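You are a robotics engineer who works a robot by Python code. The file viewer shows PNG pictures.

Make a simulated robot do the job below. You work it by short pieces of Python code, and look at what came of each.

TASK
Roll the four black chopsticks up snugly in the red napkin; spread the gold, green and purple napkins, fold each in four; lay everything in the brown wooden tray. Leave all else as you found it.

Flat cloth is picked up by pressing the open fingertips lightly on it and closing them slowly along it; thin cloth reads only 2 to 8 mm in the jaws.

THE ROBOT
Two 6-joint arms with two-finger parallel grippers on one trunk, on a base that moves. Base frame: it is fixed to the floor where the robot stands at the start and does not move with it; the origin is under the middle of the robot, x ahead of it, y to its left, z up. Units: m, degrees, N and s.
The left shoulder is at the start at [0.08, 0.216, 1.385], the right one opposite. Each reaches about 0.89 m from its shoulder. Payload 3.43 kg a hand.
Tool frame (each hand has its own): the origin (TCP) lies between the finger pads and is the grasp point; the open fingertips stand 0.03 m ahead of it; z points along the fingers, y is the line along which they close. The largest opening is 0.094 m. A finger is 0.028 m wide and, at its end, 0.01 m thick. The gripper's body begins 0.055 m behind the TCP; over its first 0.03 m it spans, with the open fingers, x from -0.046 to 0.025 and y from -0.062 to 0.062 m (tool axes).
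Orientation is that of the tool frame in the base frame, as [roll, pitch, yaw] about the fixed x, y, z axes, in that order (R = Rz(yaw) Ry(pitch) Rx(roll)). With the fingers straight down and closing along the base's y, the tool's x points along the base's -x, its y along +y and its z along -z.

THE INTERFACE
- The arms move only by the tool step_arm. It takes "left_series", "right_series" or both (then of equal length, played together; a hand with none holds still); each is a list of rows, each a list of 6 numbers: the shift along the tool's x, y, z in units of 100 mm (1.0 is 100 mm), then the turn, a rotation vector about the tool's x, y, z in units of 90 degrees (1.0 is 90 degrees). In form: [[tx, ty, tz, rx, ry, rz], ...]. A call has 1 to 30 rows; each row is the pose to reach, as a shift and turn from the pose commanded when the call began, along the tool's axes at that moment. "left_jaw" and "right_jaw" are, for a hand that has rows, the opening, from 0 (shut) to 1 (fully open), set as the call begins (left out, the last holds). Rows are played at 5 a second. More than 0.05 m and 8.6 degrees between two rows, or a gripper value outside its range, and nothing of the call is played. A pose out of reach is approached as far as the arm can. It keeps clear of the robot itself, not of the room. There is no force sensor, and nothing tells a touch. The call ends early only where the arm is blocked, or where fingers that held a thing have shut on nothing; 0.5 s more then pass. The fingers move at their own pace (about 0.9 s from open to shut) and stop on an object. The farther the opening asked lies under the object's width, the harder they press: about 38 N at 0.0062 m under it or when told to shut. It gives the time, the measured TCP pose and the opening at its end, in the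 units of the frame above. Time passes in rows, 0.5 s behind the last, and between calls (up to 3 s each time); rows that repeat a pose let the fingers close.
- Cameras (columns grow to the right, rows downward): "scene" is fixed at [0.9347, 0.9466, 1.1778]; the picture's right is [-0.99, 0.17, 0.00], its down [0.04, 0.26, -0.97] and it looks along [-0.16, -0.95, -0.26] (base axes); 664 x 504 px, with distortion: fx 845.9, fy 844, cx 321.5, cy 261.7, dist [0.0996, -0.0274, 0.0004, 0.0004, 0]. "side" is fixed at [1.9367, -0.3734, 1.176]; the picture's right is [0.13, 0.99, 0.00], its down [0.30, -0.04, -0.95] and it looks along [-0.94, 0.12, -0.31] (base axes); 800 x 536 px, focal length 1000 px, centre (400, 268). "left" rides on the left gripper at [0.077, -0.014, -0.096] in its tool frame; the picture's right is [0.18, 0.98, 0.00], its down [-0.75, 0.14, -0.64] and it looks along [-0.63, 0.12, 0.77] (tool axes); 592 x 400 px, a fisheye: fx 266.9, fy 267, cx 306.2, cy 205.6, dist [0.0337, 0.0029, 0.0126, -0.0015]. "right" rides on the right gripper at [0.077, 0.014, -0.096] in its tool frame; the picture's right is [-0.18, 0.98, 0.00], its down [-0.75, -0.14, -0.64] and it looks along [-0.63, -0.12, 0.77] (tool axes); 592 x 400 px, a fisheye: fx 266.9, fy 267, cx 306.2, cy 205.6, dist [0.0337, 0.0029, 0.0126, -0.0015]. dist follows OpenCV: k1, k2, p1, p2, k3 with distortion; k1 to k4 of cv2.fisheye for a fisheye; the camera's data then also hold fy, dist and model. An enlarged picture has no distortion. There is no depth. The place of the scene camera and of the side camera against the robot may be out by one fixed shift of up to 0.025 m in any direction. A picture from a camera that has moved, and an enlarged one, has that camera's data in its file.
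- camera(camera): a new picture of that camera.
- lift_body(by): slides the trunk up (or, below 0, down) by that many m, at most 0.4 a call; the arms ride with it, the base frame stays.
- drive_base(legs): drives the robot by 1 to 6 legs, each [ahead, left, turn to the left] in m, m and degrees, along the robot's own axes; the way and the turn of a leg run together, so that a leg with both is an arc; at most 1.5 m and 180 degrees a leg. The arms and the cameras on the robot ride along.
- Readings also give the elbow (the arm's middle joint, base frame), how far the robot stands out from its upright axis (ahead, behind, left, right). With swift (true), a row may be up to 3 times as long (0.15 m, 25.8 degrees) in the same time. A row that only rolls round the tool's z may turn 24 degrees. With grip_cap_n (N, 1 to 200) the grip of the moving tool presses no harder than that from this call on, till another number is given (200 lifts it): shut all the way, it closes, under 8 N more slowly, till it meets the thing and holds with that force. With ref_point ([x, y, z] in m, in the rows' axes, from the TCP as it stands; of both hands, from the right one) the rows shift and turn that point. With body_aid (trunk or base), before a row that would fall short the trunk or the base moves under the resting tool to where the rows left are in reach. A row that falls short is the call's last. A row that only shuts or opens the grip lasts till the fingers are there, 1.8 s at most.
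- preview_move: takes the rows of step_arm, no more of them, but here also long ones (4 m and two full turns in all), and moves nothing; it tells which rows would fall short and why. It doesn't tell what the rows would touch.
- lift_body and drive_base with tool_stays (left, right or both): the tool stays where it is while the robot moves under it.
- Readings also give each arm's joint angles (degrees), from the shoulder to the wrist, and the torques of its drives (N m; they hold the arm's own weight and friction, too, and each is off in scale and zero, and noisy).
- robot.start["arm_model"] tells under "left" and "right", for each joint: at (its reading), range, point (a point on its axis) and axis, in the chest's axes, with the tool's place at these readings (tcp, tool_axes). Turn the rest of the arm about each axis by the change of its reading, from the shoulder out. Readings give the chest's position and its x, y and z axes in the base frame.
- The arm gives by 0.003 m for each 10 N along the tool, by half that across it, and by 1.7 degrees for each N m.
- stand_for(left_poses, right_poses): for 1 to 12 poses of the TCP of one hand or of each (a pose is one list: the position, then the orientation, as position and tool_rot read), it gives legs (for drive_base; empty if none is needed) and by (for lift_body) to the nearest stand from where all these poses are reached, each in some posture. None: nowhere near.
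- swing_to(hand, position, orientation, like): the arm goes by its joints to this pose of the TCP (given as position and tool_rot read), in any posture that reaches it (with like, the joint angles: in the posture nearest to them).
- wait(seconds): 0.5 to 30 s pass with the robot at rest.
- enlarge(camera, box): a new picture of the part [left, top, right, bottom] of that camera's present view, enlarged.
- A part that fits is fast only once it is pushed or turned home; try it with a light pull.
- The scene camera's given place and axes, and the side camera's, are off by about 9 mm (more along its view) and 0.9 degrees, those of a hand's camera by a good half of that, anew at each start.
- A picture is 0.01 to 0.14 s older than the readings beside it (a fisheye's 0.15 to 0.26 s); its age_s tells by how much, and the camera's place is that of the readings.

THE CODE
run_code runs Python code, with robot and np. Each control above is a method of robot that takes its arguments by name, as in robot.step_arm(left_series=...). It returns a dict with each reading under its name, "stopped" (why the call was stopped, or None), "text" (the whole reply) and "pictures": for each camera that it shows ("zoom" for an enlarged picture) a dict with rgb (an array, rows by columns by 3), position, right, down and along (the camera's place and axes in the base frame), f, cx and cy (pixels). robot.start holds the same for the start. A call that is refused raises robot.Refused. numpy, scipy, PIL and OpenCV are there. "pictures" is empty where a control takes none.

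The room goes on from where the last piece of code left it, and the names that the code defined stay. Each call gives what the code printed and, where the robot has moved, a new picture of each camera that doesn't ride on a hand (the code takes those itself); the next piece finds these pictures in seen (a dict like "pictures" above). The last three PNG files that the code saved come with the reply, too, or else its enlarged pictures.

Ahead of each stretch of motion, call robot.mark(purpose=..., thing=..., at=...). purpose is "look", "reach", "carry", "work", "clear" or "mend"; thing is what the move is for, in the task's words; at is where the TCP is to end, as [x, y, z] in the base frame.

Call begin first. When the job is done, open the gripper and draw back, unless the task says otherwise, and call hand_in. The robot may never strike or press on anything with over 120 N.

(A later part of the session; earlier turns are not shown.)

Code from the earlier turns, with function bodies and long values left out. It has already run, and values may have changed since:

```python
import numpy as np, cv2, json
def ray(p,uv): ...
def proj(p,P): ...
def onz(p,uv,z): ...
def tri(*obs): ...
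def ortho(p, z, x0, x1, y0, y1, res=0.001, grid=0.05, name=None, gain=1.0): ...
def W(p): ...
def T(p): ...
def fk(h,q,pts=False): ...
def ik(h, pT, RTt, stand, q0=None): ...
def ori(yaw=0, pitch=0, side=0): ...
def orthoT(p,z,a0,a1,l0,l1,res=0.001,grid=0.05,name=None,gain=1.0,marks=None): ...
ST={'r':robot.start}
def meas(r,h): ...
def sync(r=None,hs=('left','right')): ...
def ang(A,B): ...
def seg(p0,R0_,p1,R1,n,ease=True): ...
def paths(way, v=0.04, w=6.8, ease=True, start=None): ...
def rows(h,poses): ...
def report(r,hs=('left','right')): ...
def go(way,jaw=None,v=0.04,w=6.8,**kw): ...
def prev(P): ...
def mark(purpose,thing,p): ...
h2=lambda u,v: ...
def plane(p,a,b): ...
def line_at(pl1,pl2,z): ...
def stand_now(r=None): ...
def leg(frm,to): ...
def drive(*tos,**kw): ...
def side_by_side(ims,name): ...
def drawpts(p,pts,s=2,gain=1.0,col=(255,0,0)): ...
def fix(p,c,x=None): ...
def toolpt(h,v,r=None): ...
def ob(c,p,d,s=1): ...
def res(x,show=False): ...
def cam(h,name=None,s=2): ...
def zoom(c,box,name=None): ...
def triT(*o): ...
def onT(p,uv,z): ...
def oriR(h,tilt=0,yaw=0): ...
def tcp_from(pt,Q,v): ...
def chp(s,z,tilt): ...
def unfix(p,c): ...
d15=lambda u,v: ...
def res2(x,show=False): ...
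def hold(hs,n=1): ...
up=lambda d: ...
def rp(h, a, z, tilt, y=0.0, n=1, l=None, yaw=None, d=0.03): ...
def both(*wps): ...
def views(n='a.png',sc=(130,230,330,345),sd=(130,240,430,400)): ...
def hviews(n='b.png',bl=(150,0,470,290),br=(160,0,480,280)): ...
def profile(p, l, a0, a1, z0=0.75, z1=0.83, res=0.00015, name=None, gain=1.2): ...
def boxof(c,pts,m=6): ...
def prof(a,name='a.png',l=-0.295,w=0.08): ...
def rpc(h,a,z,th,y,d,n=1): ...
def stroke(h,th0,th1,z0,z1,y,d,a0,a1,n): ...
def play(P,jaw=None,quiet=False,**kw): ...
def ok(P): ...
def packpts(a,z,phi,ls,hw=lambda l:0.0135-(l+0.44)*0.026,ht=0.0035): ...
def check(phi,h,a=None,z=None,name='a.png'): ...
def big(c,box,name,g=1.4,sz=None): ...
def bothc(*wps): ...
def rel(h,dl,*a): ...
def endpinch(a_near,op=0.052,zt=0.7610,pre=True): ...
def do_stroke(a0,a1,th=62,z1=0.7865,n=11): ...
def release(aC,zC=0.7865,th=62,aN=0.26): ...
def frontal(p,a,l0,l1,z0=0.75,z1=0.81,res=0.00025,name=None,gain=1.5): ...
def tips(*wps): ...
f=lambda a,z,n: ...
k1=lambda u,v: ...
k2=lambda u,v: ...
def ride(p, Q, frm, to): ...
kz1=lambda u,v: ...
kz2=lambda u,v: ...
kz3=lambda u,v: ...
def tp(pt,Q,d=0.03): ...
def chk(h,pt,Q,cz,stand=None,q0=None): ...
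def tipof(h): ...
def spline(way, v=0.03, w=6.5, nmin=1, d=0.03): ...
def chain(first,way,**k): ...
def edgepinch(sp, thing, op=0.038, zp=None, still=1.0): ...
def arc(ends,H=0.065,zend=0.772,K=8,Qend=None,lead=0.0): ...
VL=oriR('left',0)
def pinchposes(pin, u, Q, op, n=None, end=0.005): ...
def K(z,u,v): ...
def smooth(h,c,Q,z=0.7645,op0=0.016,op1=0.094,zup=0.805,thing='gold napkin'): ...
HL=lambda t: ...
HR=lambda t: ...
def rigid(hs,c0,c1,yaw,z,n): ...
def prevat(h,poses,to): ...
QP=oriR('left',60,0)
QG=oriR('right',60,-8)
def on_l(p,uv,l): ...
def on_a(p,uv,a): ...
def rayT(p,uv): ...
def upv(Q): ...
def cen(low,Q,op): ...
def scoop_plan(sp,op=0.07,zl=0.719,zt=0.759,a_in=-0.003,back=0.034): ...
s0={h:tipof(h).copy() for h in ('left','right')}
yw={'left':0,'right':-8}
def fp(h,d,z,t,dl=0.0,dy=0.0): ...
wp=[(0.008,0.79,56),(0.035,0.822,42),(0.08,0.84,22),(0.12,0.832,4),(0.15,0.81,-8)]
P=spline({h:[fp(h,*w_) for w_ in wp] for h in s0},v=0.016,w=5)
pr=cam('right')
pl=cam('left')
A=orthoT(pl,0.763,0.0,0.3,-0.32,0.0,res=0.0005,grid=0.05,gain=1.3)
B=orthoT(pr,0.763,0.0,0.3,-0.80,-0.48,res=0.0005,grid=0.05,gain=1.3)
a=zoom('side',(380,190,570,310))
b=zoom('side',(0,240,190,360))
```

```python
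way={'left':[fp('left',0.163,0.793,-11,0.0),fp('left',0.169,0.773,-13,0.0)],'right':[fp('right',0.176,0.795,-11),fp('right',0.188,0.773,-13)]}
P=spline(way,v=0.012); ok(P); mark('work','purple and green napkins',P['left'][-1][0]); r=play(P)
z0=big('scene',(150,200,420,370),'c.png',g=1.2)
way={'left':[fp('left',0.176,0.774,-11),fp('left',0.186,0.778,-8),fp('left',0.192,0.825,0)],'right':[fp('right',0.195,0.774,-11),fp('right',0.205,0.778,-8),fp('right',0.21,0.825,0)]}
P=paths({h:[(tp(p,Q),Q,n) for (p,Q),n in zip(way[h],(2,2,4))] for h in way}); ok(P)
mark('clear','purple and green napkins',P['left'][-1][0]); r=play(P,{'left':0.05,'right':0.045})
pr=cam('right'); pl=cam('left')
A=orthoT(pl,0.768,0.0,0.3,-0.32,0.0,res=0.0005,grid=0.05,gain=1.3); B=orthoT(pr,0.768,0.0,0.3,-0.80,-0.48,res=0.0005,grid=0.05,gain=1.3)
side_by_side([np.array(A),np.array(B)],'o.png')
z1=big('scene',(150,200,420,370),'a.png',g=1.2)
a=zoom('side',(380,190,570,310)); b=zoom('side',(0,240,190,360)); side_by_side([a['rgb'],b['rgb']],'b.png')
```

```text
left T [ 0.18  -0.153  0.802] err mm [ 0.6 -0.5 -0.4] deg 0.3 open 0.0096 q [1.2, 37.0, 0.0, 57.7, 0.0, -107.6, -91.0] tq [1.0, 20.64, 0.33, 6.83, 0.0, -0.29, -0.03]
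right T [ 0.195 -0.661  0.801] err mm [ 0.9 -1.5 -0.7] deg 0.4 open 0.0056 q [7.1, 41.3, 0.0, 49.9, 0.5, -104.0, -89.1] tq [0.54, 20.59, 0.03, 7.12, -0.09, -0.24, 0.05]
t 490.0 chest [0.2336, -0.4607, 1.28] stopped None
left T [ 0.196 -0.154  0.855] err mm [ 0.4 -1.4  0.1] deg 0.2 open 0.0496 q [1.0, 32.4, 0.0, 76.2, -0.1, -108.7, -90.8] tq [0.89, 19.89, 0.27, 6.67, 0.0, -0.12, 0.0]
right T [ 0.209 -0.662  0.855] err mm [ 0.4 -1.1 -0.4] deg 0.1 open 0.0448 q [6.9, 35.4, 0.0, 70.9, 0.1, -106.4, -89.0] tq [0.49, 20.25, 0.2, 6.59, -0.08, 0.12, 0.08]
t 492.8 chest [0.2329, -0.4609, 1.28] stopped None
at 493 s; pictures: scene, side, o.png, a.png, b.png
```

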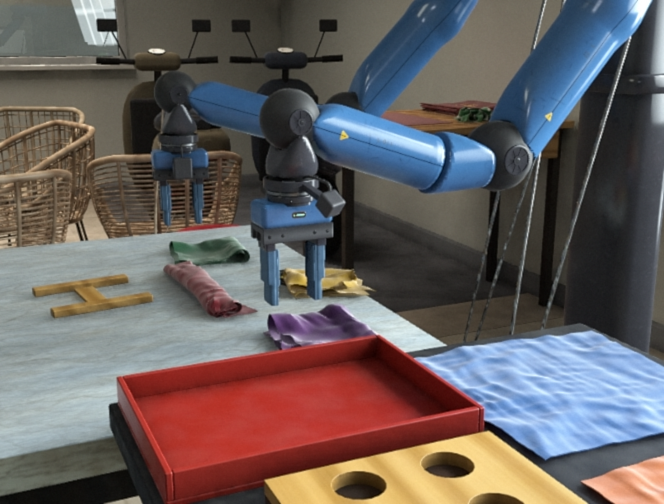

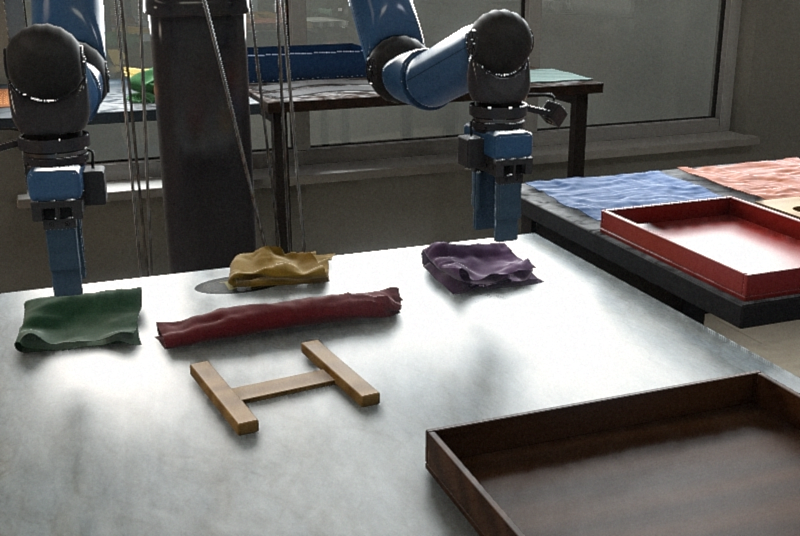

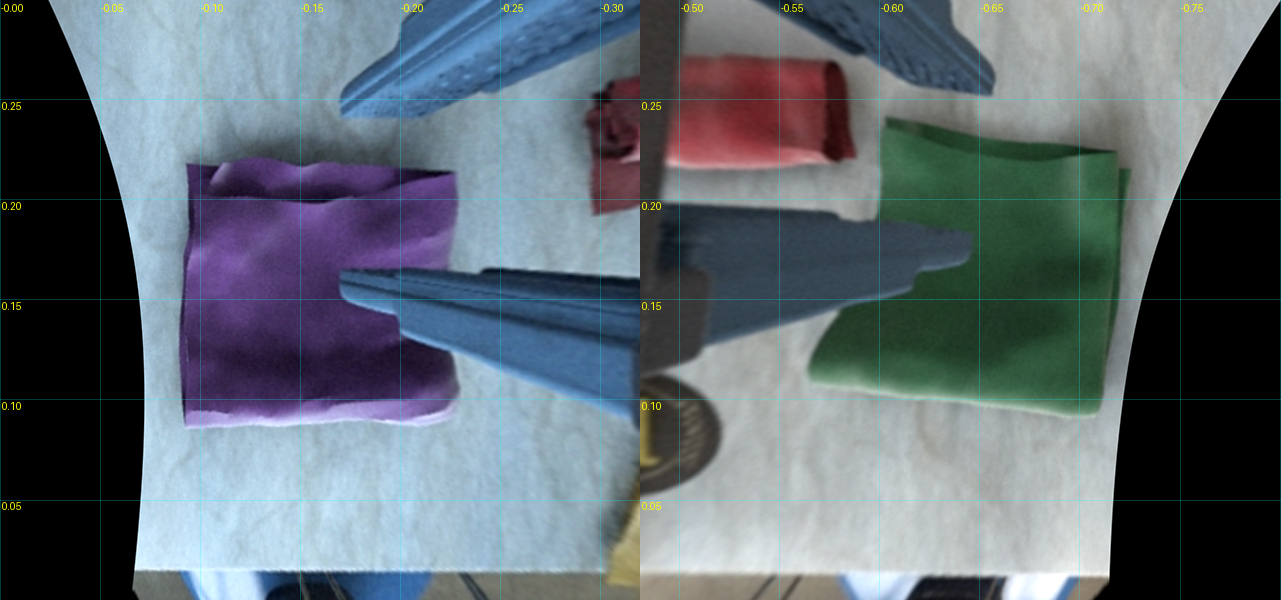

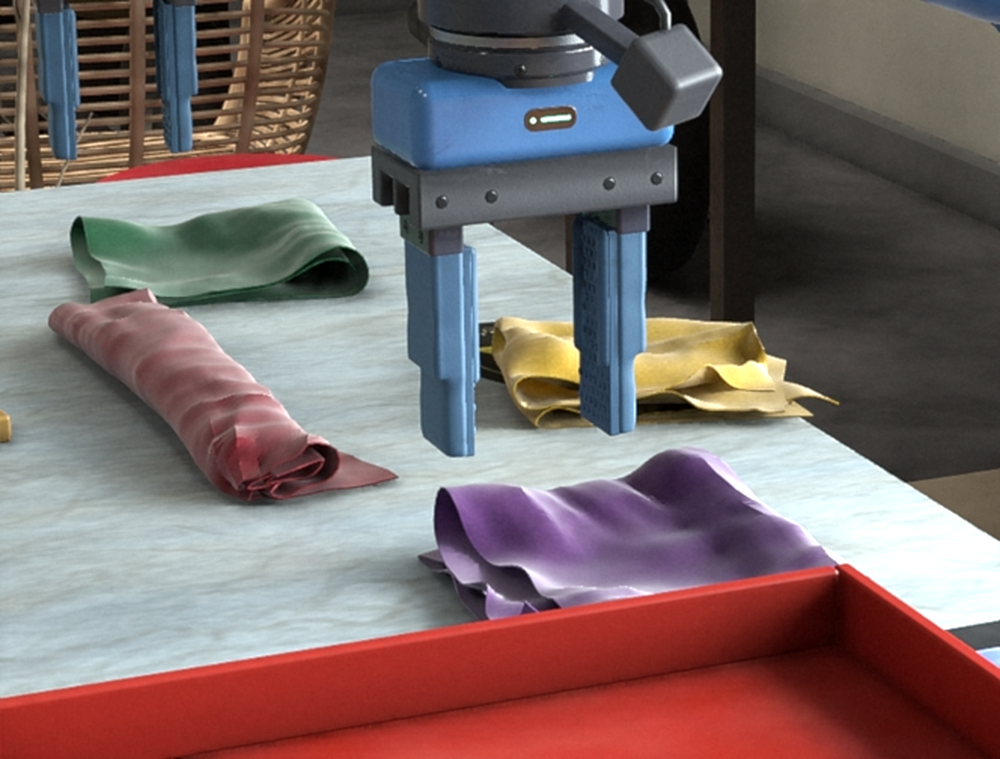

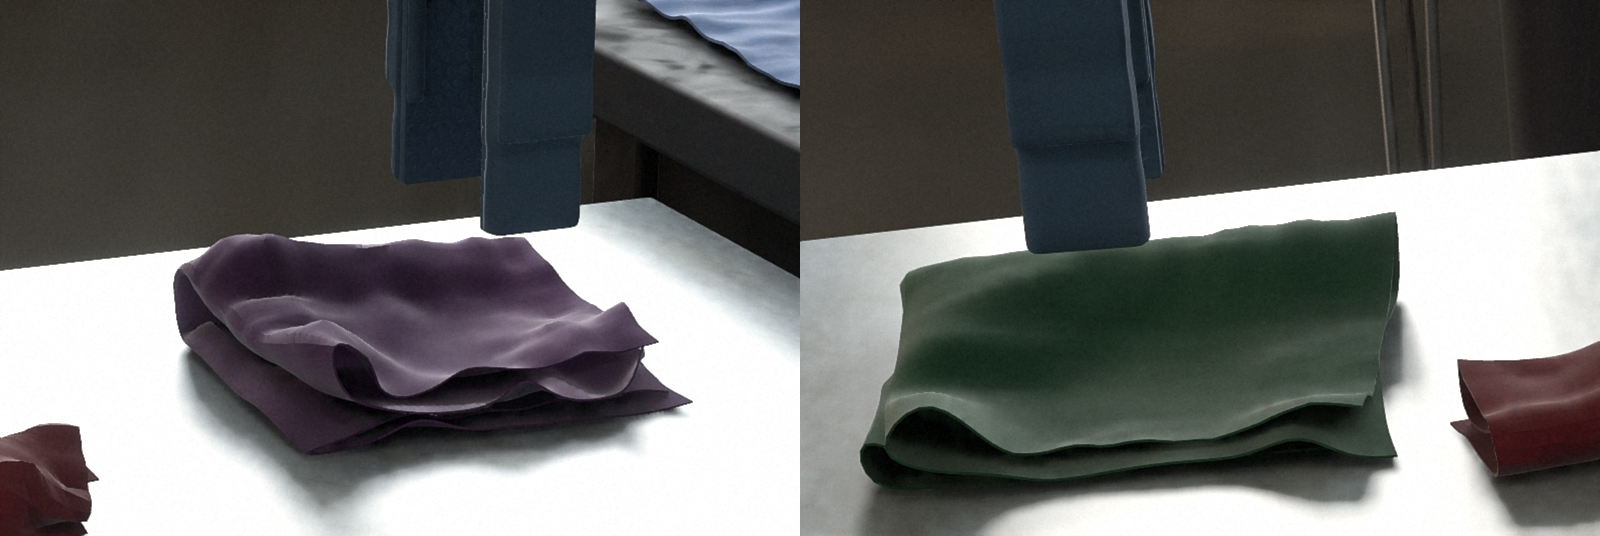

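```python
s=robot.start
print([k for k in s.keys()])
import re
print([t for t in s['text'].split('\n') if 'trunk' in t or 'chest' in t][:6])
print([t for t in ST['r']['text'].split('\n')][:30])
q0L=np.array([0,50,30,0,-30,-90.]); q0R=np.array([0,50,30,0,-30,-90.])
for st_ in [(-0.14,-0.41,8),(-0.14,-0.41,10),(-0.145,-0.40,8),(-0.135,-0.41,8)]:
  for cz in (1.08,1.12,1.16):
    S=st_+(cz,); out=[]
    for h,l,y in (('left',-0.17,0),('right',-0.325,7)):
        for a_,z_,t_ in ((0.775,0.86,75),(0.735,0.782,52)):
            q,e,el=chk(h,(a_,l,z_),oriR(h,t_,y),cz,S,q0L); out.append((int(q[2]),int(q[3]),int(q[4]),e))
    print(S,out)
```

```text
['stopped', 'text', 'clock', 'left_position', 'left_tool_rot', 'left_opening', 'left_joint angles', 'left_joint torques', 'left_elbow', 'right_position', 'right_tool_rot', 'right_opening', 'right_joint angles', 'right_joint torques', 'right_elbow', 'trunk travel left (down, up)', 'robot x, y, heading', 'stands out', 'chest position', 'chest axes', 'pictures', 'arm_model']
['trunk travel left (down, up): [-0.716, 0.124]', 'chest position: [0.0003, -0.0001, 1.3845]', 'chest axes: [[1.0, 0.0, -0.0002], [0.0, 1.0, 0.0001], [0.0002, -0.0001, 1.0]]']
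['clock: 492.8', 'left_position: [0.7818, -0.0987, 0.8551]', 'left_tool_rot: [-179.9, -0.1, 103.6]', 'left_opening: 0.0496', 'left_joint angles: [1.0, 32.4, 0.0, 76.2, -0.1, -108.7, -90.8]', 'left_joint torques: [0.89, 19.89, 0.27, 6.67, 0.0, -0.12, 0.0]', 'left_elbow: [0.479, -0.177, 0.994]', 'right_position: [0.9122, -0.5898, 0.8546]', 'right_tool_rot: [180.0, 0.1, -84.6]', 'right_opening: 0.0448', 'right_joint angles: [6.9, 35.4, 0.0, 70.9, 0.1, -106.4, -89.0]', 'right_joint torques: [0.49, 20.25, 0.2, 6.59, -0.08, 0.12, 0.08]', 'right_elbow: [0.599, -0.625, 1.006]', "left joints allow a turn about the tool's z of: [80.0, -260.0]", "right joints allow a turn about the tool's z of: [260.0, -80.0]", 'trunk travel left (down, up): [-0.612, 0.228]', 'robot x, y, heading: [0.2363, -0.4616, 13.2]', 'stands out: [0.68, 0.38, 0.37, 0.38]', 'chest position: [0.2329, -0.4609, 1.28]', 'chest axes: [[0.9729, 0.2311, 0.0], [-0.2311, 0.9729, 0.0001], [0.0, -0.0001, 1.0]]']
(-0.14, -0.41, 8, 1.08) [(44, 3, -24, 0.0), (43, 1, -48, 0.0), (46, -34, -30, 0.0), (44, -18, -51, 0.0)]
(-0.14, -0.41, 8, 1.12) [(36, 5, -17, 0.0), (36, 2, -40, 0.0), (38, -43, -25, 0.0), (37, -20, -44, 0.0)]
(-0.14, -0.41, 8, 1.16) [(20, 15, -5, 0.0), (21, 2, -29, 0.0), (25, -63, -19, 0.0), (23, -25, -34, 0.0)]
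(-0.14, -0.41, 10, 1.08) [(39, 3, -22, 0.0), (38, 1, -45, 0.0), (50, -32, -32, 0.0), (49, -17, -53, 0.0)]
(-0.14, -0.41, 10, 1.12) [(29, 5, -13, 0.0), (29, 2, -37, 0.0), (44, -39, -27, 0.0), (43, -19, -47, 0.0)]
(-0.14, -0.41, 10, 1.16) [(12, 36, -2, 6.0), (12, 2, -24, 5.4), (34, -53, -21, 0.0), (33, -22, -39, 0.0)]
(-0.145, -0.4, 8, 1.08) [(41, 1, -23, 0.0), (40, 1, -46, 0.0), (45, -33, -30, 0.0), (44, -17, -50, 0.0)]
(-0.145, -0.4, 8, 1.12) [(32, 2, -15, 0.0), (32, 1, -38, 0.0), (38, -41, -24, 0.0), (37, -19, -44, 0.0)]
(-0.145, -0.4, 8, 1.16) [(12, 18, -1, 3.2), (12, 1, -24, 2.7), (24, -63, -17, 0.0), (22, -24, -33, 0.0)]
(-0.135, -0.41, 8, 1.08) [(47, 3, -26, 0.0), (46, 1, -49, 0.0), (48, -33, -32, 0.0), (47, -18, -52, 0.0)]
(-0.135, -0.41, 8, 1.12) [(40, 4, -19, 0.0), (40, 2, -42, 0.0), (41, -41, -26, 0.0), (40, -20, -46, 0.0)]
(-0.135, -0.41, 8, 1.16) [(28, 8, -9, 0.0), (28, 2, -33, 0.0), (31, -57, -20, 0.0), (29, -23, -37, 0.0)]
at 493 s; pictures: none, as the robot has not moved
```

```python
zq=0.7612; QGv=oriR('right',0,-7)
cP=np.array([0.160,-0.157]); cG=np.array([0.169,-0.648])
P=spline({'left':[((*cP+[0.004,0],0.80),VL),((*cP,zq),VL)],'right':[((*cG+[0.005,0],0.80),QGv),((*cG,zq),QGv)]},v=0.016)
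D={'left':[P['left'][-1]],'right':[P['right'][-1]]}
for i in range(1,11):
    s=i/10; s=0.5*s+0.5*(3*s*s-2*s**3)
    D['left'].append((tp((cP[0]-0.115*s,cP[1]-0.004*s,zq),VL),VL)); D['right'].append((tp((cG[0]-0.126*s,cG[1]+0.045*s*s,zq),QGv),QGv))
P={h:P[h]+D[h] for h in P}; ok(P)
mark('work','purple and green napkins',P['left'][-1][0]); r=play(P,{'left':0.042,'right':0.042})
pr=cam('right'); pl=cam('left')
A=orthoT(pl,0.768,-0.08,0.2,-0.32,0.0,res=0.0005,grid=0.05,gain=1.3); B=orthoT(pr,0.768,-0.08,0.2,-0.76,-0.44,res=0.0005,grid=0.05,gain=1.3)
side_by_side([np.array(A),np.array(B)],'o.png')
z1=big('scene',(220,200,490,370),'a.png',g=1.2)
```

```text
left T [ 0.046 -0.162  0.793] err mm [ 0.7 -0.8  1.6] deg 0.5 open 0.0416 q [0.3, 6.0, 0.0, 104.0, -0.1, -109.7, -90.1] tq [0.86, 10.05, 0.24, 5.36, -0.07, -0.3, -0.02]
right T [ 0.044 -0.604  0.792] err mm [ 0.8 -0.9  0.9] deg 0.2 open 0.0416 q [1.2, 5.9, 0.0, 104.1, 0.0, -109.8, -84.3] tq [-0.66, 8.45, -0.02, 5.94, 0.05, -0.16, 0.11]
t 496.9 chest [0.2326, -0.461, 1.28] stopped None
at 497 s; pictures: scene, side, o.png, a.png
```

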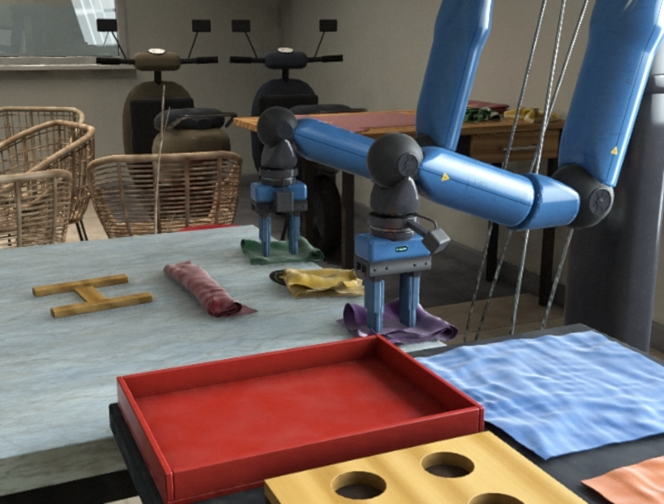

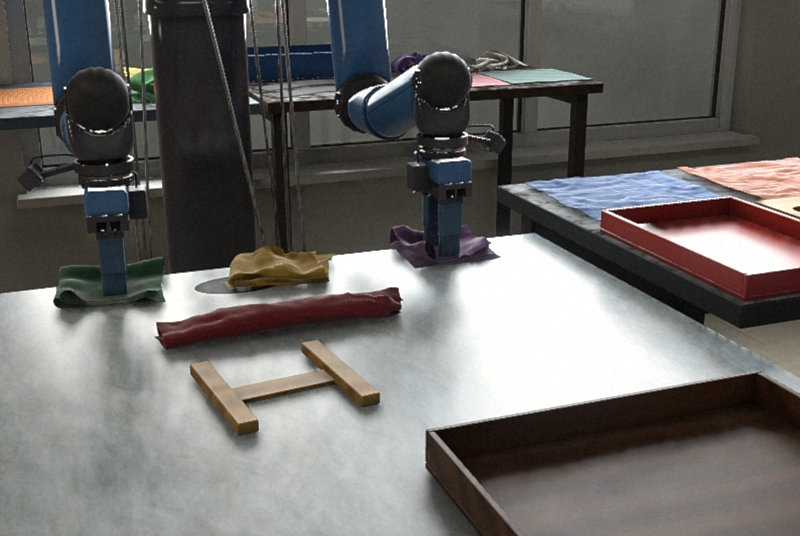

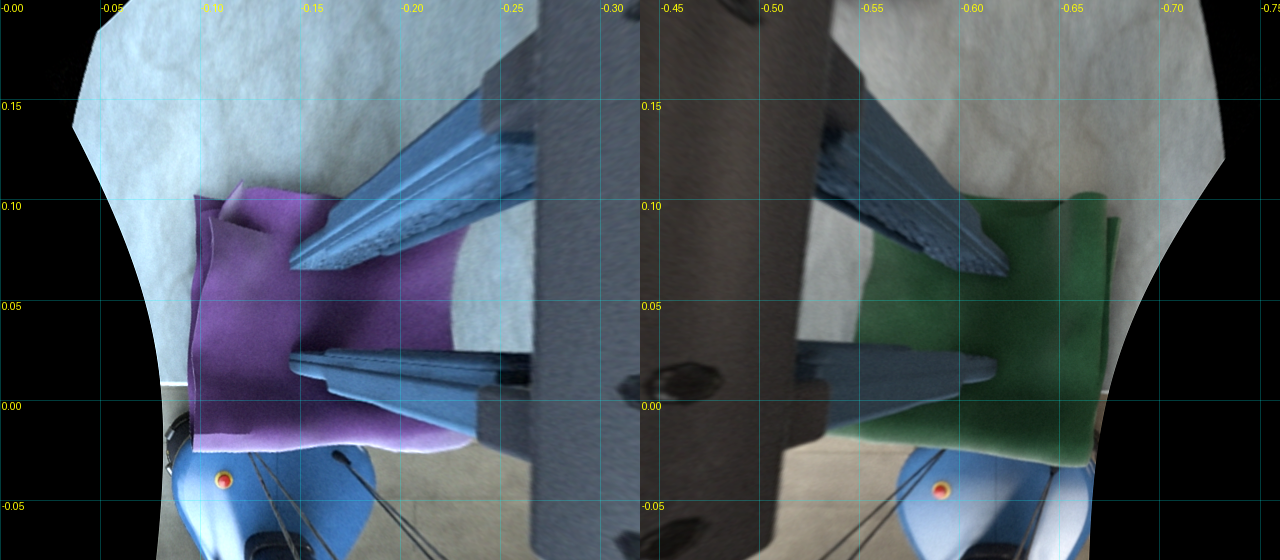

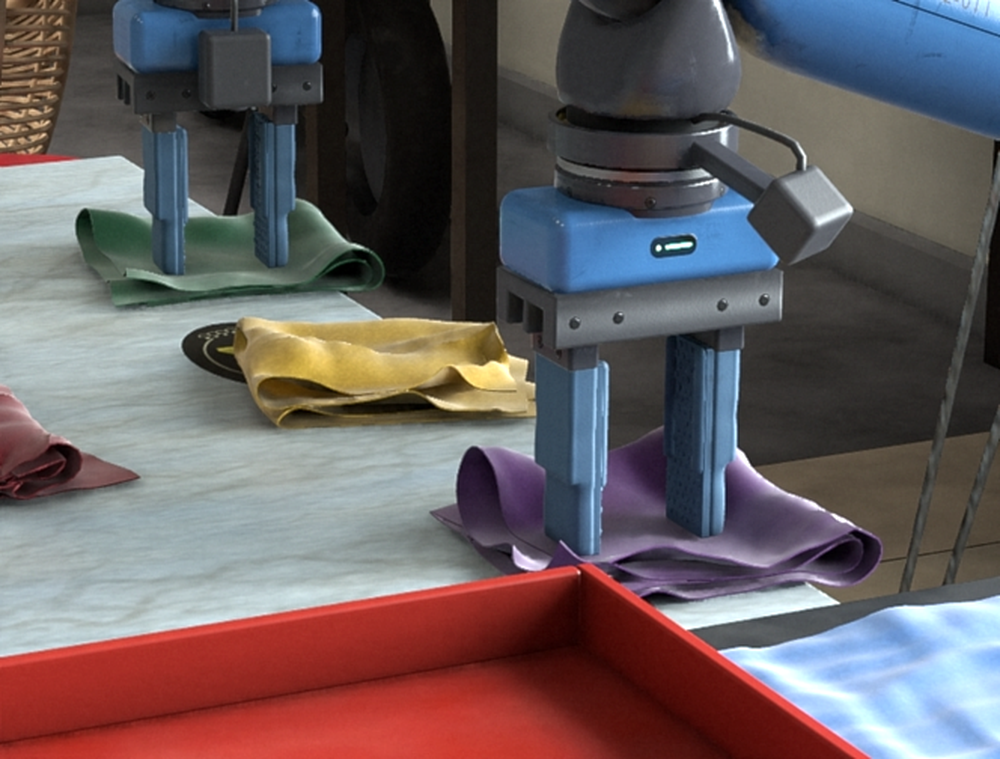

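```python
tl_,tr_=tipof('left'),tipof('right')
P=paths({'left':[(tp(tl_+[-0.007,0,0],VL),VL,2),(tp(tl_+[-0.007,0,0],VL),VL,1)],'right':[(tp(tr_+[-0.006,0,0],QGv),QGv,2),(tp(tr_+[-0.006,0,0],QGv),QGv,1)]})
mark('work','purple and green napkins',P['left'][-1][0]); play(P,quiet=True)
QP=oriR('left',60,0); QG=oriR('right',60,0)
way={h:[((0.036,l,0.795),oriR(h,6,y)),((0.0,l+dl/2,0.83),oriR(h,35,y/2)),((-0.04,l+dl,0.80),oriR(h,58)),((-0.035,l+dl,0.768),oriR(h,60))] for h,l,dl,y in (('left',-0.161,0,0),('right',-0.603,0.006,-7))}
P=spline(way,v=0.025); ok(P); mark('reach','purple and green napkins',tp((0,-0.161,0.765),QP))
play({h:P[h][:3] for h in P},quiet=True)
r=play({h:P[h][3:] for h in P},{'left':0.08,'right':0.08})
a=zoom('left',(140,20,480,300)); b=zoom('right',(130,20,470,300)); side_by_side([a['rgb'],b['rgb']],'b.png')
z1=big('scene',(250,200,480,370),'a.png',g=1.2)
```

```text
left T [-0.06  -0.162  0.784] err mm [ 0.7 -0.9  0.7] deg 0.3 open 0.0796 q [0.6, -39.6, 0.0, 119.9, 0.9, -20.5, -91.1] tq [0.73, -3.36, 0.43, 7.81, 0.02, 0.98, -0.07]
right T [-0.06  -0.598  0.782] err mm [ 0.5 -0.7 -0.9] deg 0.1 open 0.0796 q [1.1, -39.6, 0.0, 119.4, 2.7, -20.0, -93.0] tq [-0.2, -3.76, -0.03, 7.66, -0.16, 1.24, 0.08]
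t 501.8 chest [0.2327, -0.4609, 1.28] stopped None
at 502 s; pictures: scene, side, b.png, a.png
```

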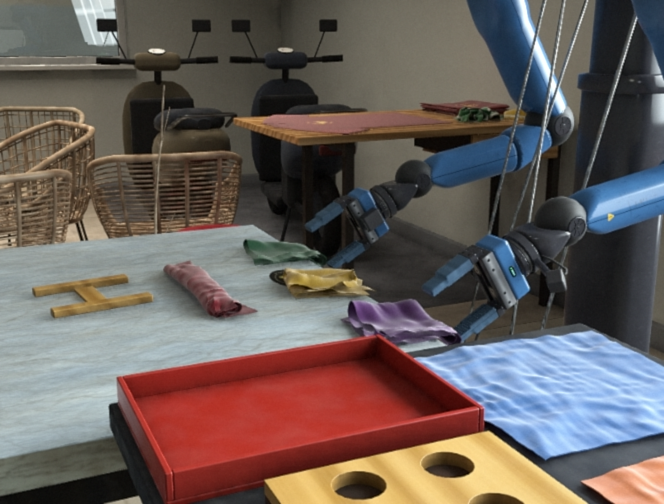

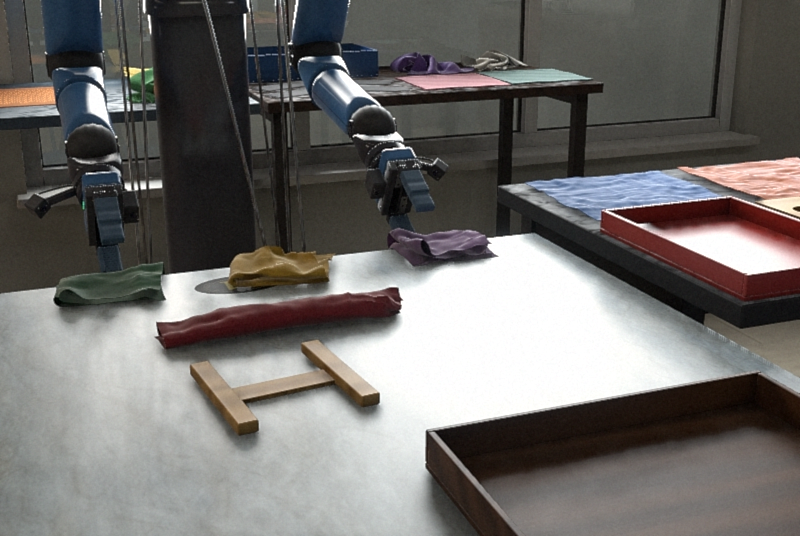

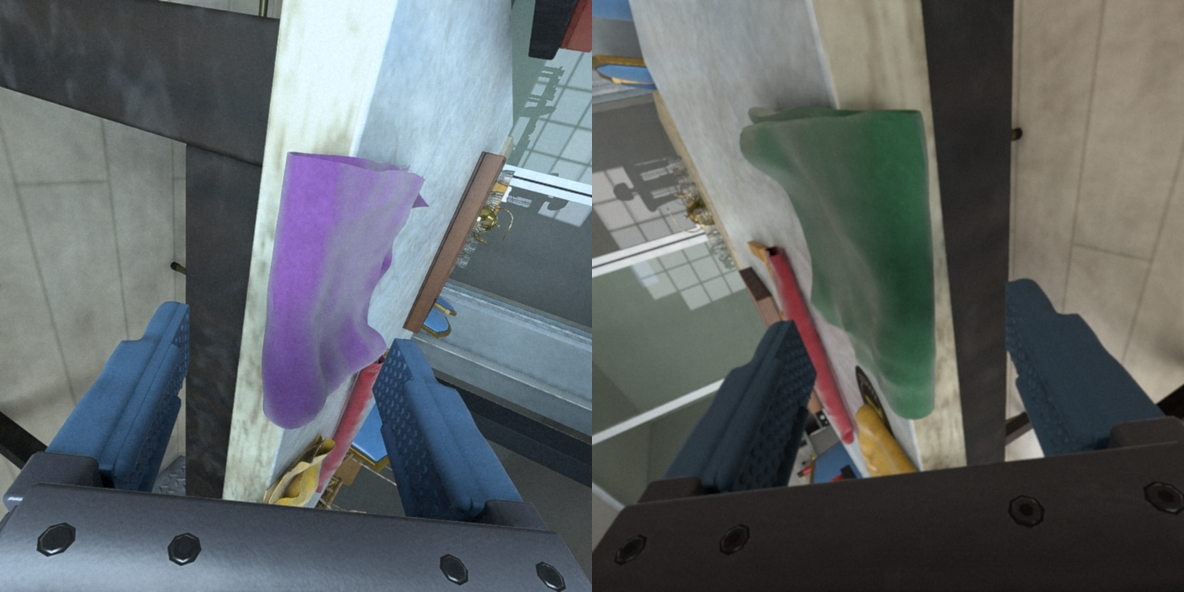

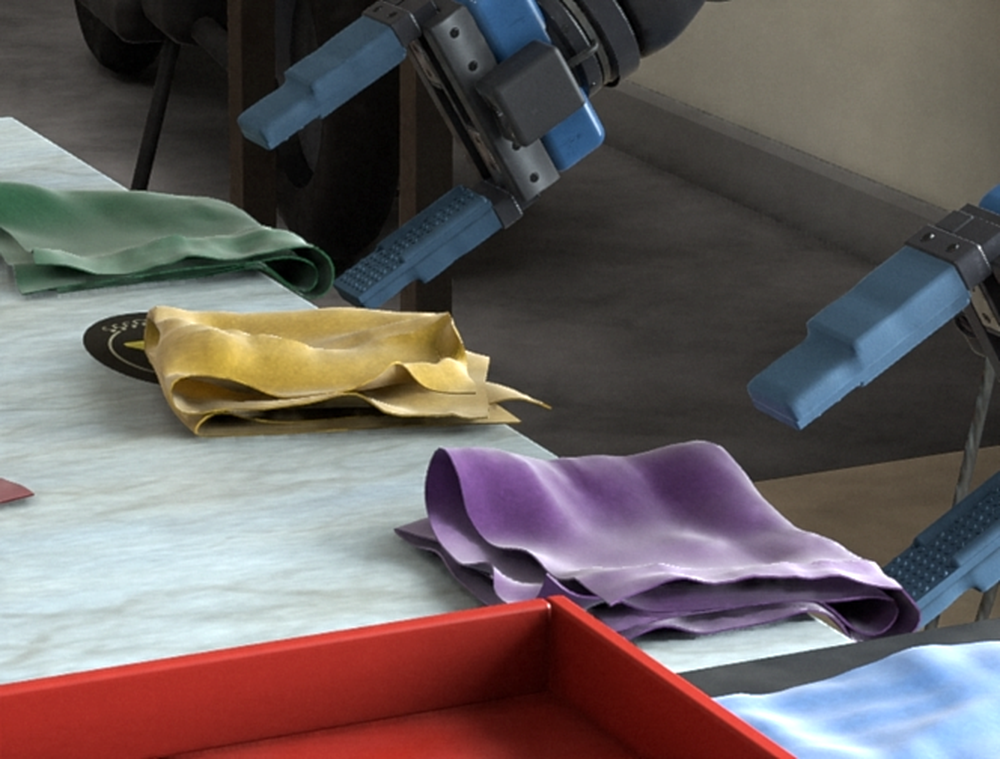

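```python
def scoop_plan(sp,op=0.08,zl=0.719,zt=0.759,a_in=-0.003,back=0.036,n=11,opend=0.01):
    way={}; rows2={}
    for h,(l,Q) in sp.items():
        f=np.array([Q[0,2],Q[1,2],0]); f/=np.linalg.norm(f); p=np.array([a_in,l,zl])
        way[h]=[(cen(p-f*back+[0,0,0.002],Q,op),Q),(cen(p,Q,op),Q)]
        R2=[]
        for i in range(1,n+1):
            s=i/n; R2.append((tp(cen([a_in,l,zl+(zt-zl)*(1-(1-s)**1.8)],Q,op-(op-opend)*s),Q),Q))
        rows2[h]=R2+[R2[-1]]*2
    return way,rows2
way,R2=scoop_plan({'left':(-0.161,QP),'right':(-0.597,QG)},zt=0.761)
P=spline(way,v=0.015); ok({h:P[h]+R2[h] for h in P})
mark('reach','purple and green napkins',R2['left'][-1][0]); r=play(P,quiet=True)
a=zoom('left',(140,20,480,300)); b=zoom('right',(130,20,470,300)); side_by_side([a['rgb'],b['rgb']],'c.png')
r=play(R2,{'left':0,'right':0},grip_cap_n=7.5)
a=zoom('left',(140,20,480,300)); b=zoom('right',(130,20,470,300)); side_by_side([a['rgb'],b['rgb']],'b.png')
z1=big('scene',(250,200,480,370),'a.png',g=1.2)
```

```text
left T [-0.026 -0.162  0.78 ] err mm [ 0.  -1.   0.1] deg 0.3 open 0.034 q [0.6, -34.2, 0.0, 116.9, 1.1, -22.6, -91.0] tq [1.08, -1.05, 0.25, 7.41, 0.05, 1.19, -0.02]
right T [-0.025 -0.598  0.779] err mm [ 1.2 -0.7 -0.8] deg 0.2 open 0.0352 q [0.8, -34.0, 0.0, 116.6, 1.3, -22.5, -91.6] tq [0.13, -1.92, 0.08, 7.7, -0.12, 1.25, 0.05]
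t 506.6 chest [0.233, -0.4608, 1.28] stopped None
at 507 s; pictures: scene, side, c.png, b.png, a.png
```

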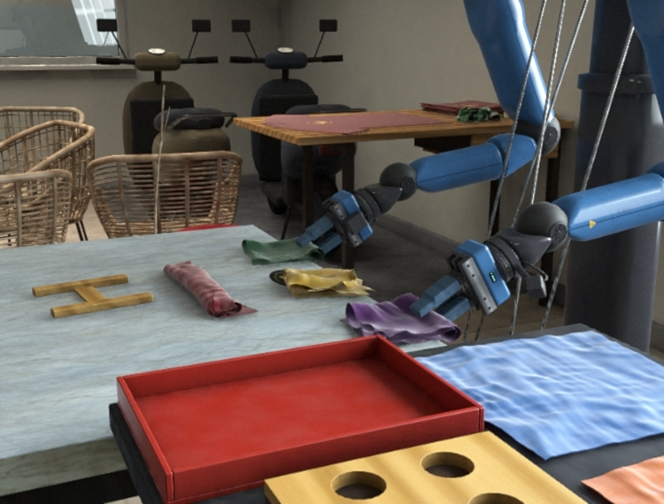

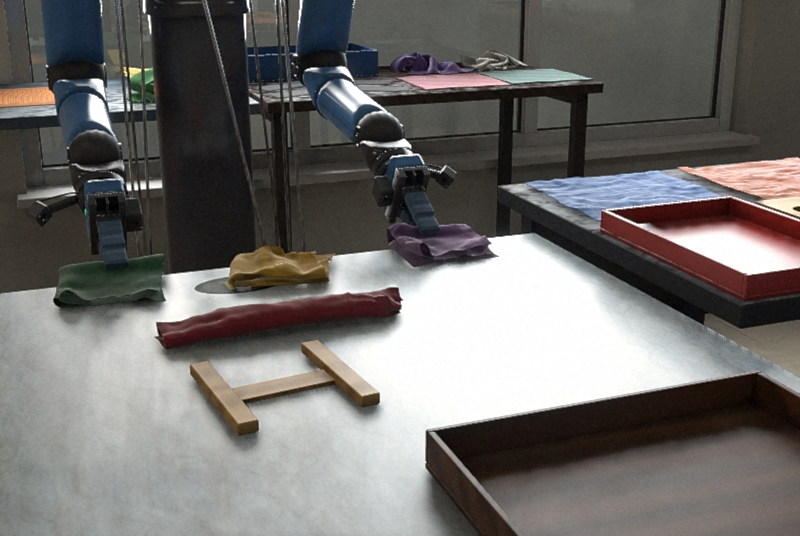

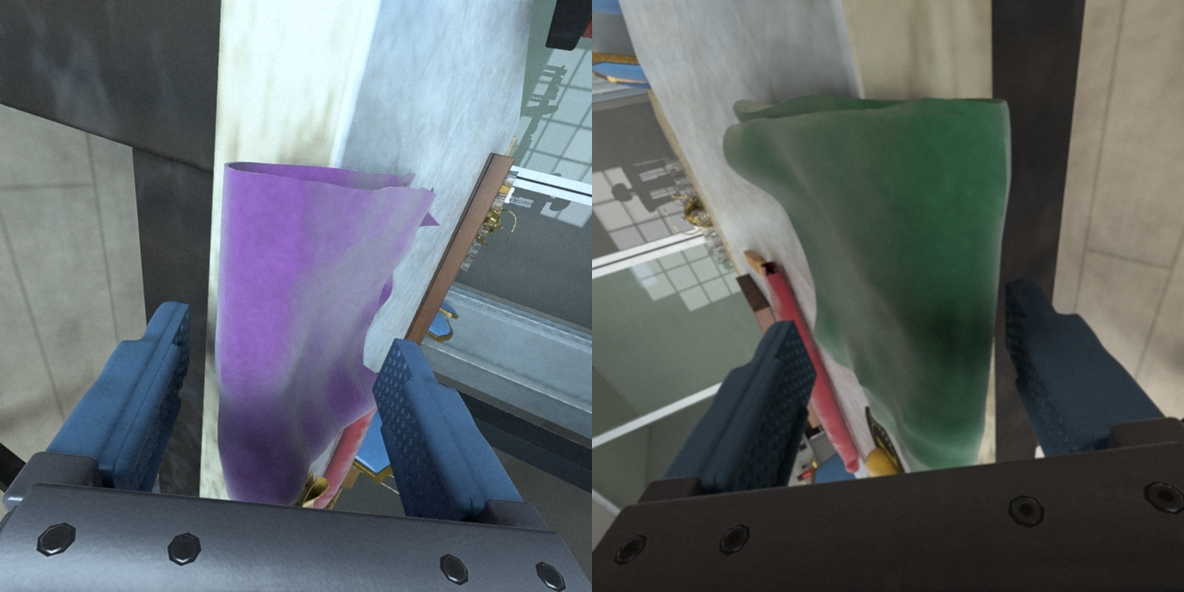

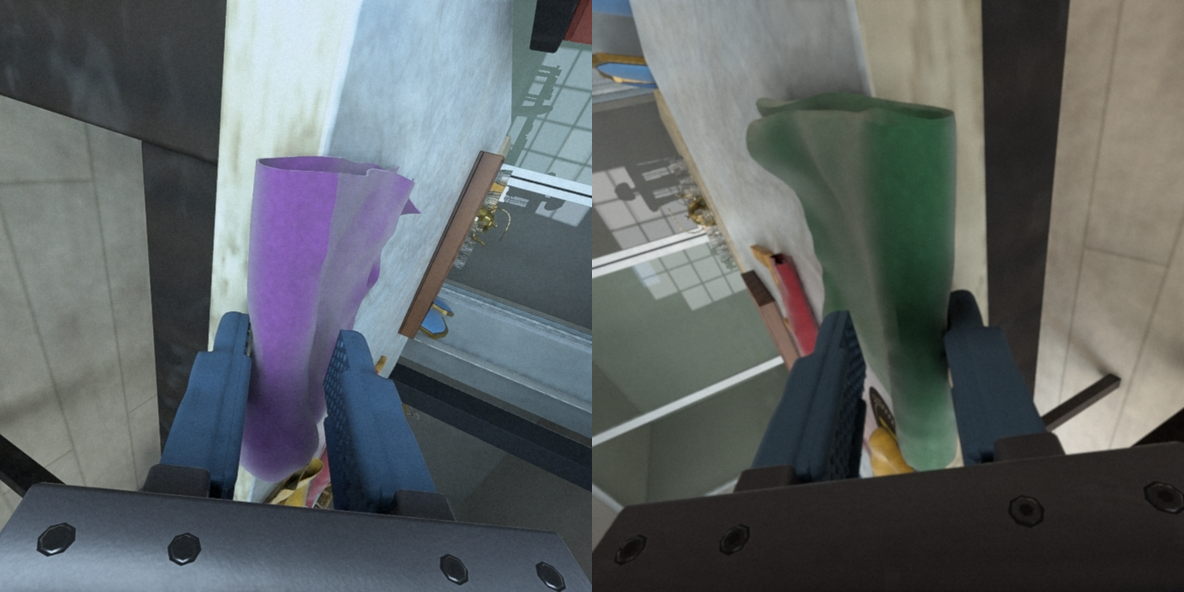

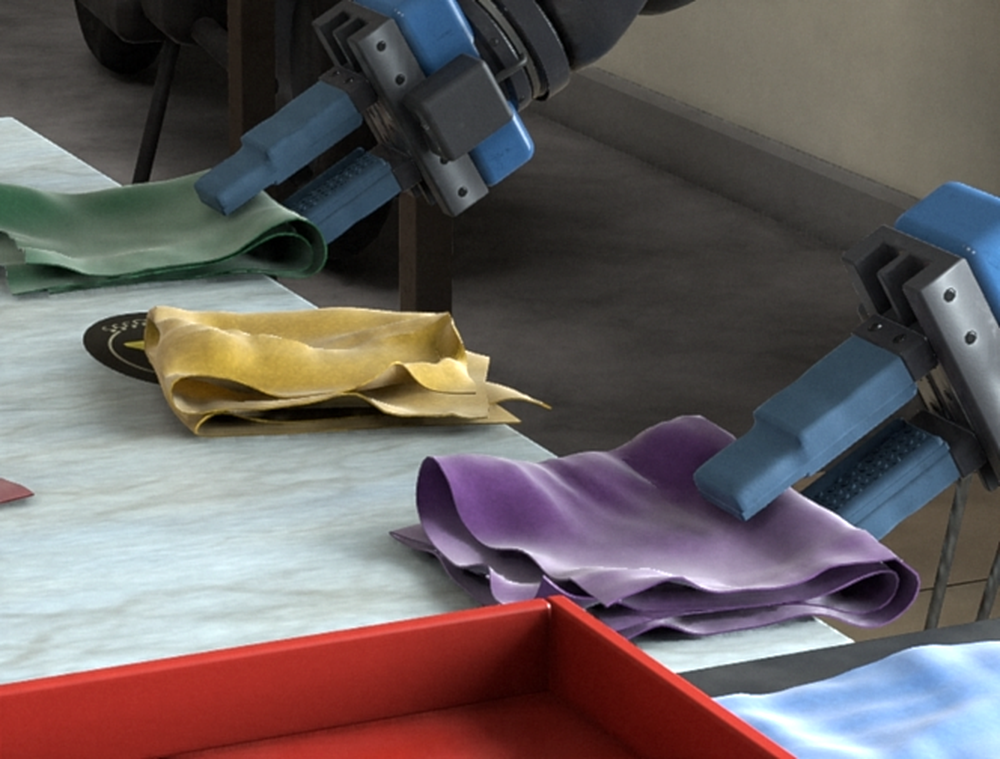

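```python
tl_,tr_=tipof('left'),tipof('right')
P=paths({'left':[(tp(tl_+[0.005,0,0.003],QP),QP,3),(tp(tl_+[0.005,0,0.003],QP),QP,4)],'right':[(tp(tr_+[0.004,0,0.003],QG),QG,3),(tp(tr_+[0.004,0,0.003],QG),QG,4)]})
r=play(P,{'left':0,'right':0},grip_cap_n=30)
a=zoom('left',(140,20,480,300)); b=zoom('right',(130,20,470,300)); side_by_side([a['rgb'],b['rgb']],'b.png')
z1=big('scene',(220,200,490,370),'a.png',g=1.2)
```

```text
left T [-0.021 -0.162  0.784] err mm [ 0.6 -1.2  0.3] deg 0.3 open 0.006 q [0.6, -33.5, 0.0, 117.2, 0.8, -23.6, -90.7] tq [0.61, -0.75, 0.28, 7.68, -0.02, 1.11, 0.0]
right T [-0.022 -0.598  0.782] err mm [ 0.8 -1.3 -1. ] deg 0.2 open 0.0024 q [0.9, -33.5, 0.0, 117.0, 1.7, -23.4, -92.1] tq [0.26, -1.44, 0.28, 8.15, -0.12, 1.13, 0.03]
t 509.2 chest [0.233, -0.4608, 1.28] stopped None
at 510 s; pictures: scene, side, b.png, a.png
```

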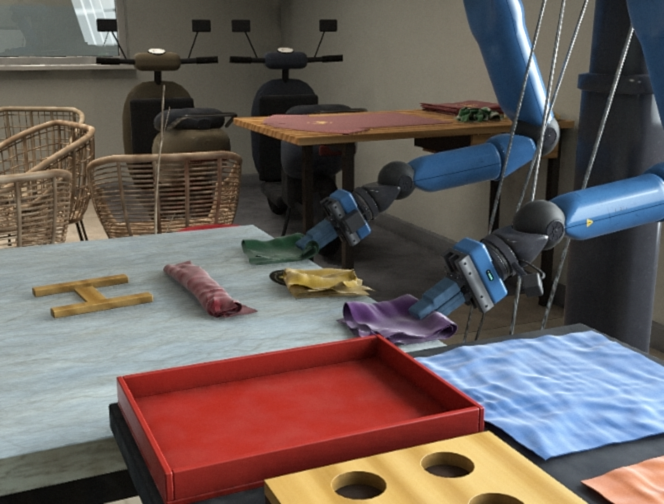

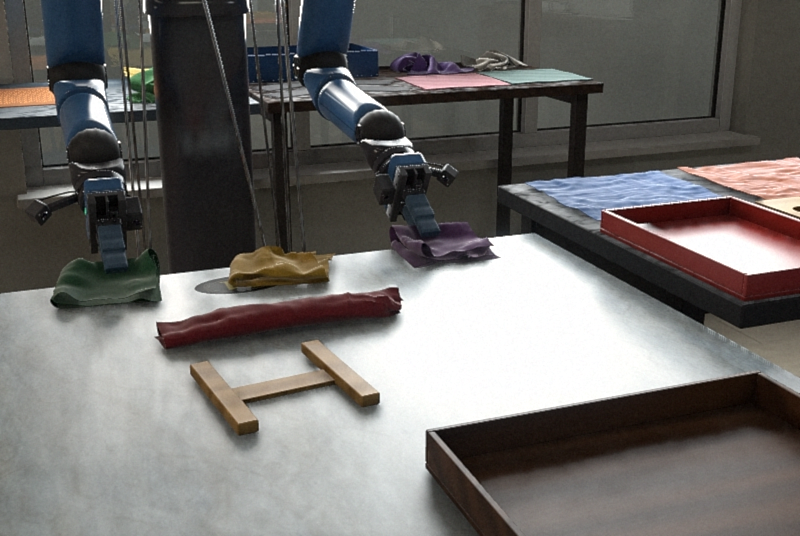

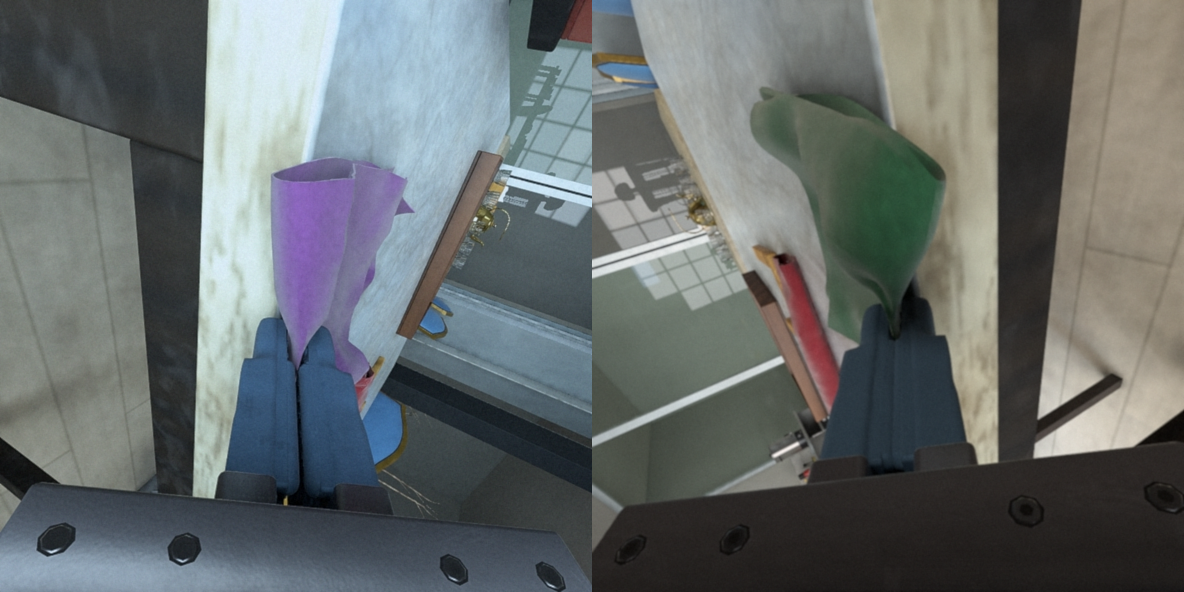

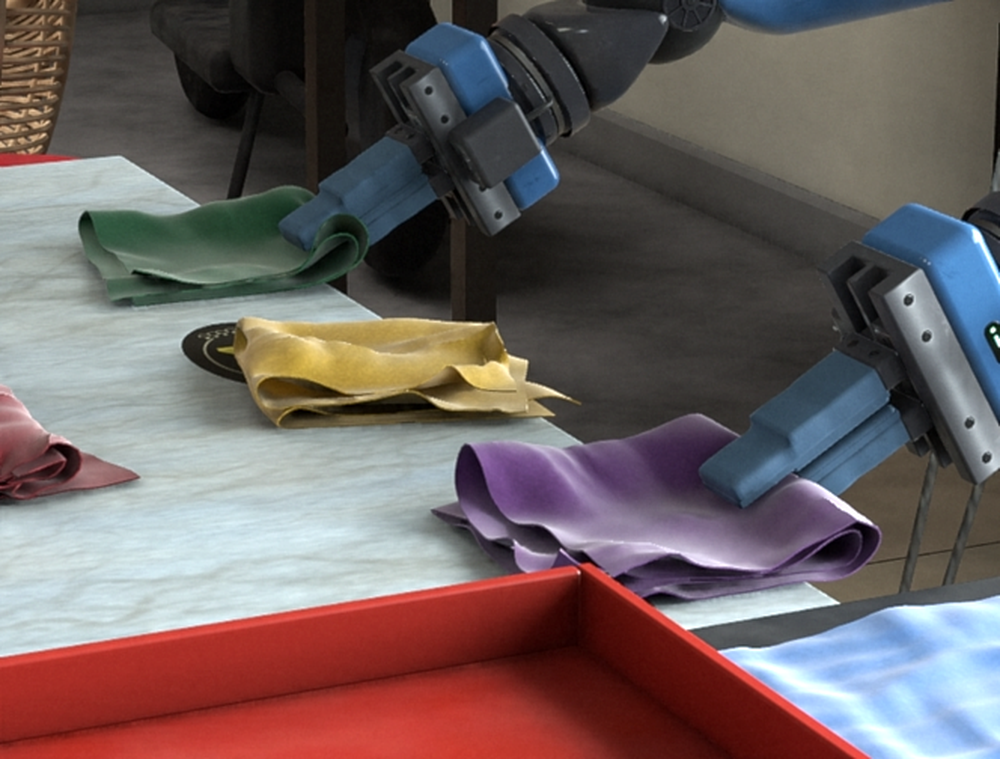

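```python
St=(-0.14,-0.41,8); S0=stand_now()
tg={'left':((0.775,-0.17,0.875+0.18),oriR('left',76,0)),'right':((0.775,-0.325,0.875+0.18),oriR('right',76,7))}
pre={h:ride(*tg[h],S0,St) for h in tg}; print({h:pre[h][0].round(3) for h in pre})
way={'left':[((0.025,-0.162,0.80),oriR('left',64)),((0.07,-0.165,0.86),oriR('left',70)),((0.17,-0.18,0.93),oriR('left',74,-2)),pre['left']],
     'right':[((0.025,-0.597,0.80),oriR('right',64)),((0.07,-0.592,0.86),oriR('right',70)),((0.17,-0.56,0.93),oriR('right',74,0)),pre['right']]}
P=spline(way,v=0.024); ok(P); n=len(P['left']); print(n)
k_=next(i for i in range(n) if P['left'][i][0][2]>0.885)
mark('carry','purple and green napkins',tp((0.735,-0.17,0.782),oriR('left',52)))
r=play({h:P[h][:k_+1] for h in P}); Prest={h:P[h][k_+1:] for h in P}
a=zoom('left',(140,20,480,300)); b=zoom('right',(130,20,470,300)); side_by_side([a['rgb'],b['rgb']],'b.png')
z1=big('scene',(150,150,450,370),'a.png',g=1.2)
```

```text
{'left': array([ 0.521, -0.274,  1.055]), 'right': array([ 0.499, -0.427,  1.055])}
33
left T [ 0.063 -0.168  0.888] err mm [ 1.2 -1.  -0.3] deg 0.3 open 0.0056 q [-0.5, -23.2, 0.0, 123.9, 0.2, -29.6, -90.4] tq [0.82, 2.48, 0.39, 7.93, 0.07, 1.33, -0.03]
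right T [ 0.064 -0.589  0.888] err mm [ 1.3 -1.1 -0.3] deg 0.2 open 0.0024 q [-2.0, -23.1, 0.0, 123.8, -4.1, -29.7, -85.7] tq [0.5, 2.16, -0.02, 8.72, -0.1, 1.21, 0.02]
t 515.6 chest [0.2337, -0.4606, 1.28] stopped None
at 516 s; pictures: scene, side, b.png, a.png
```

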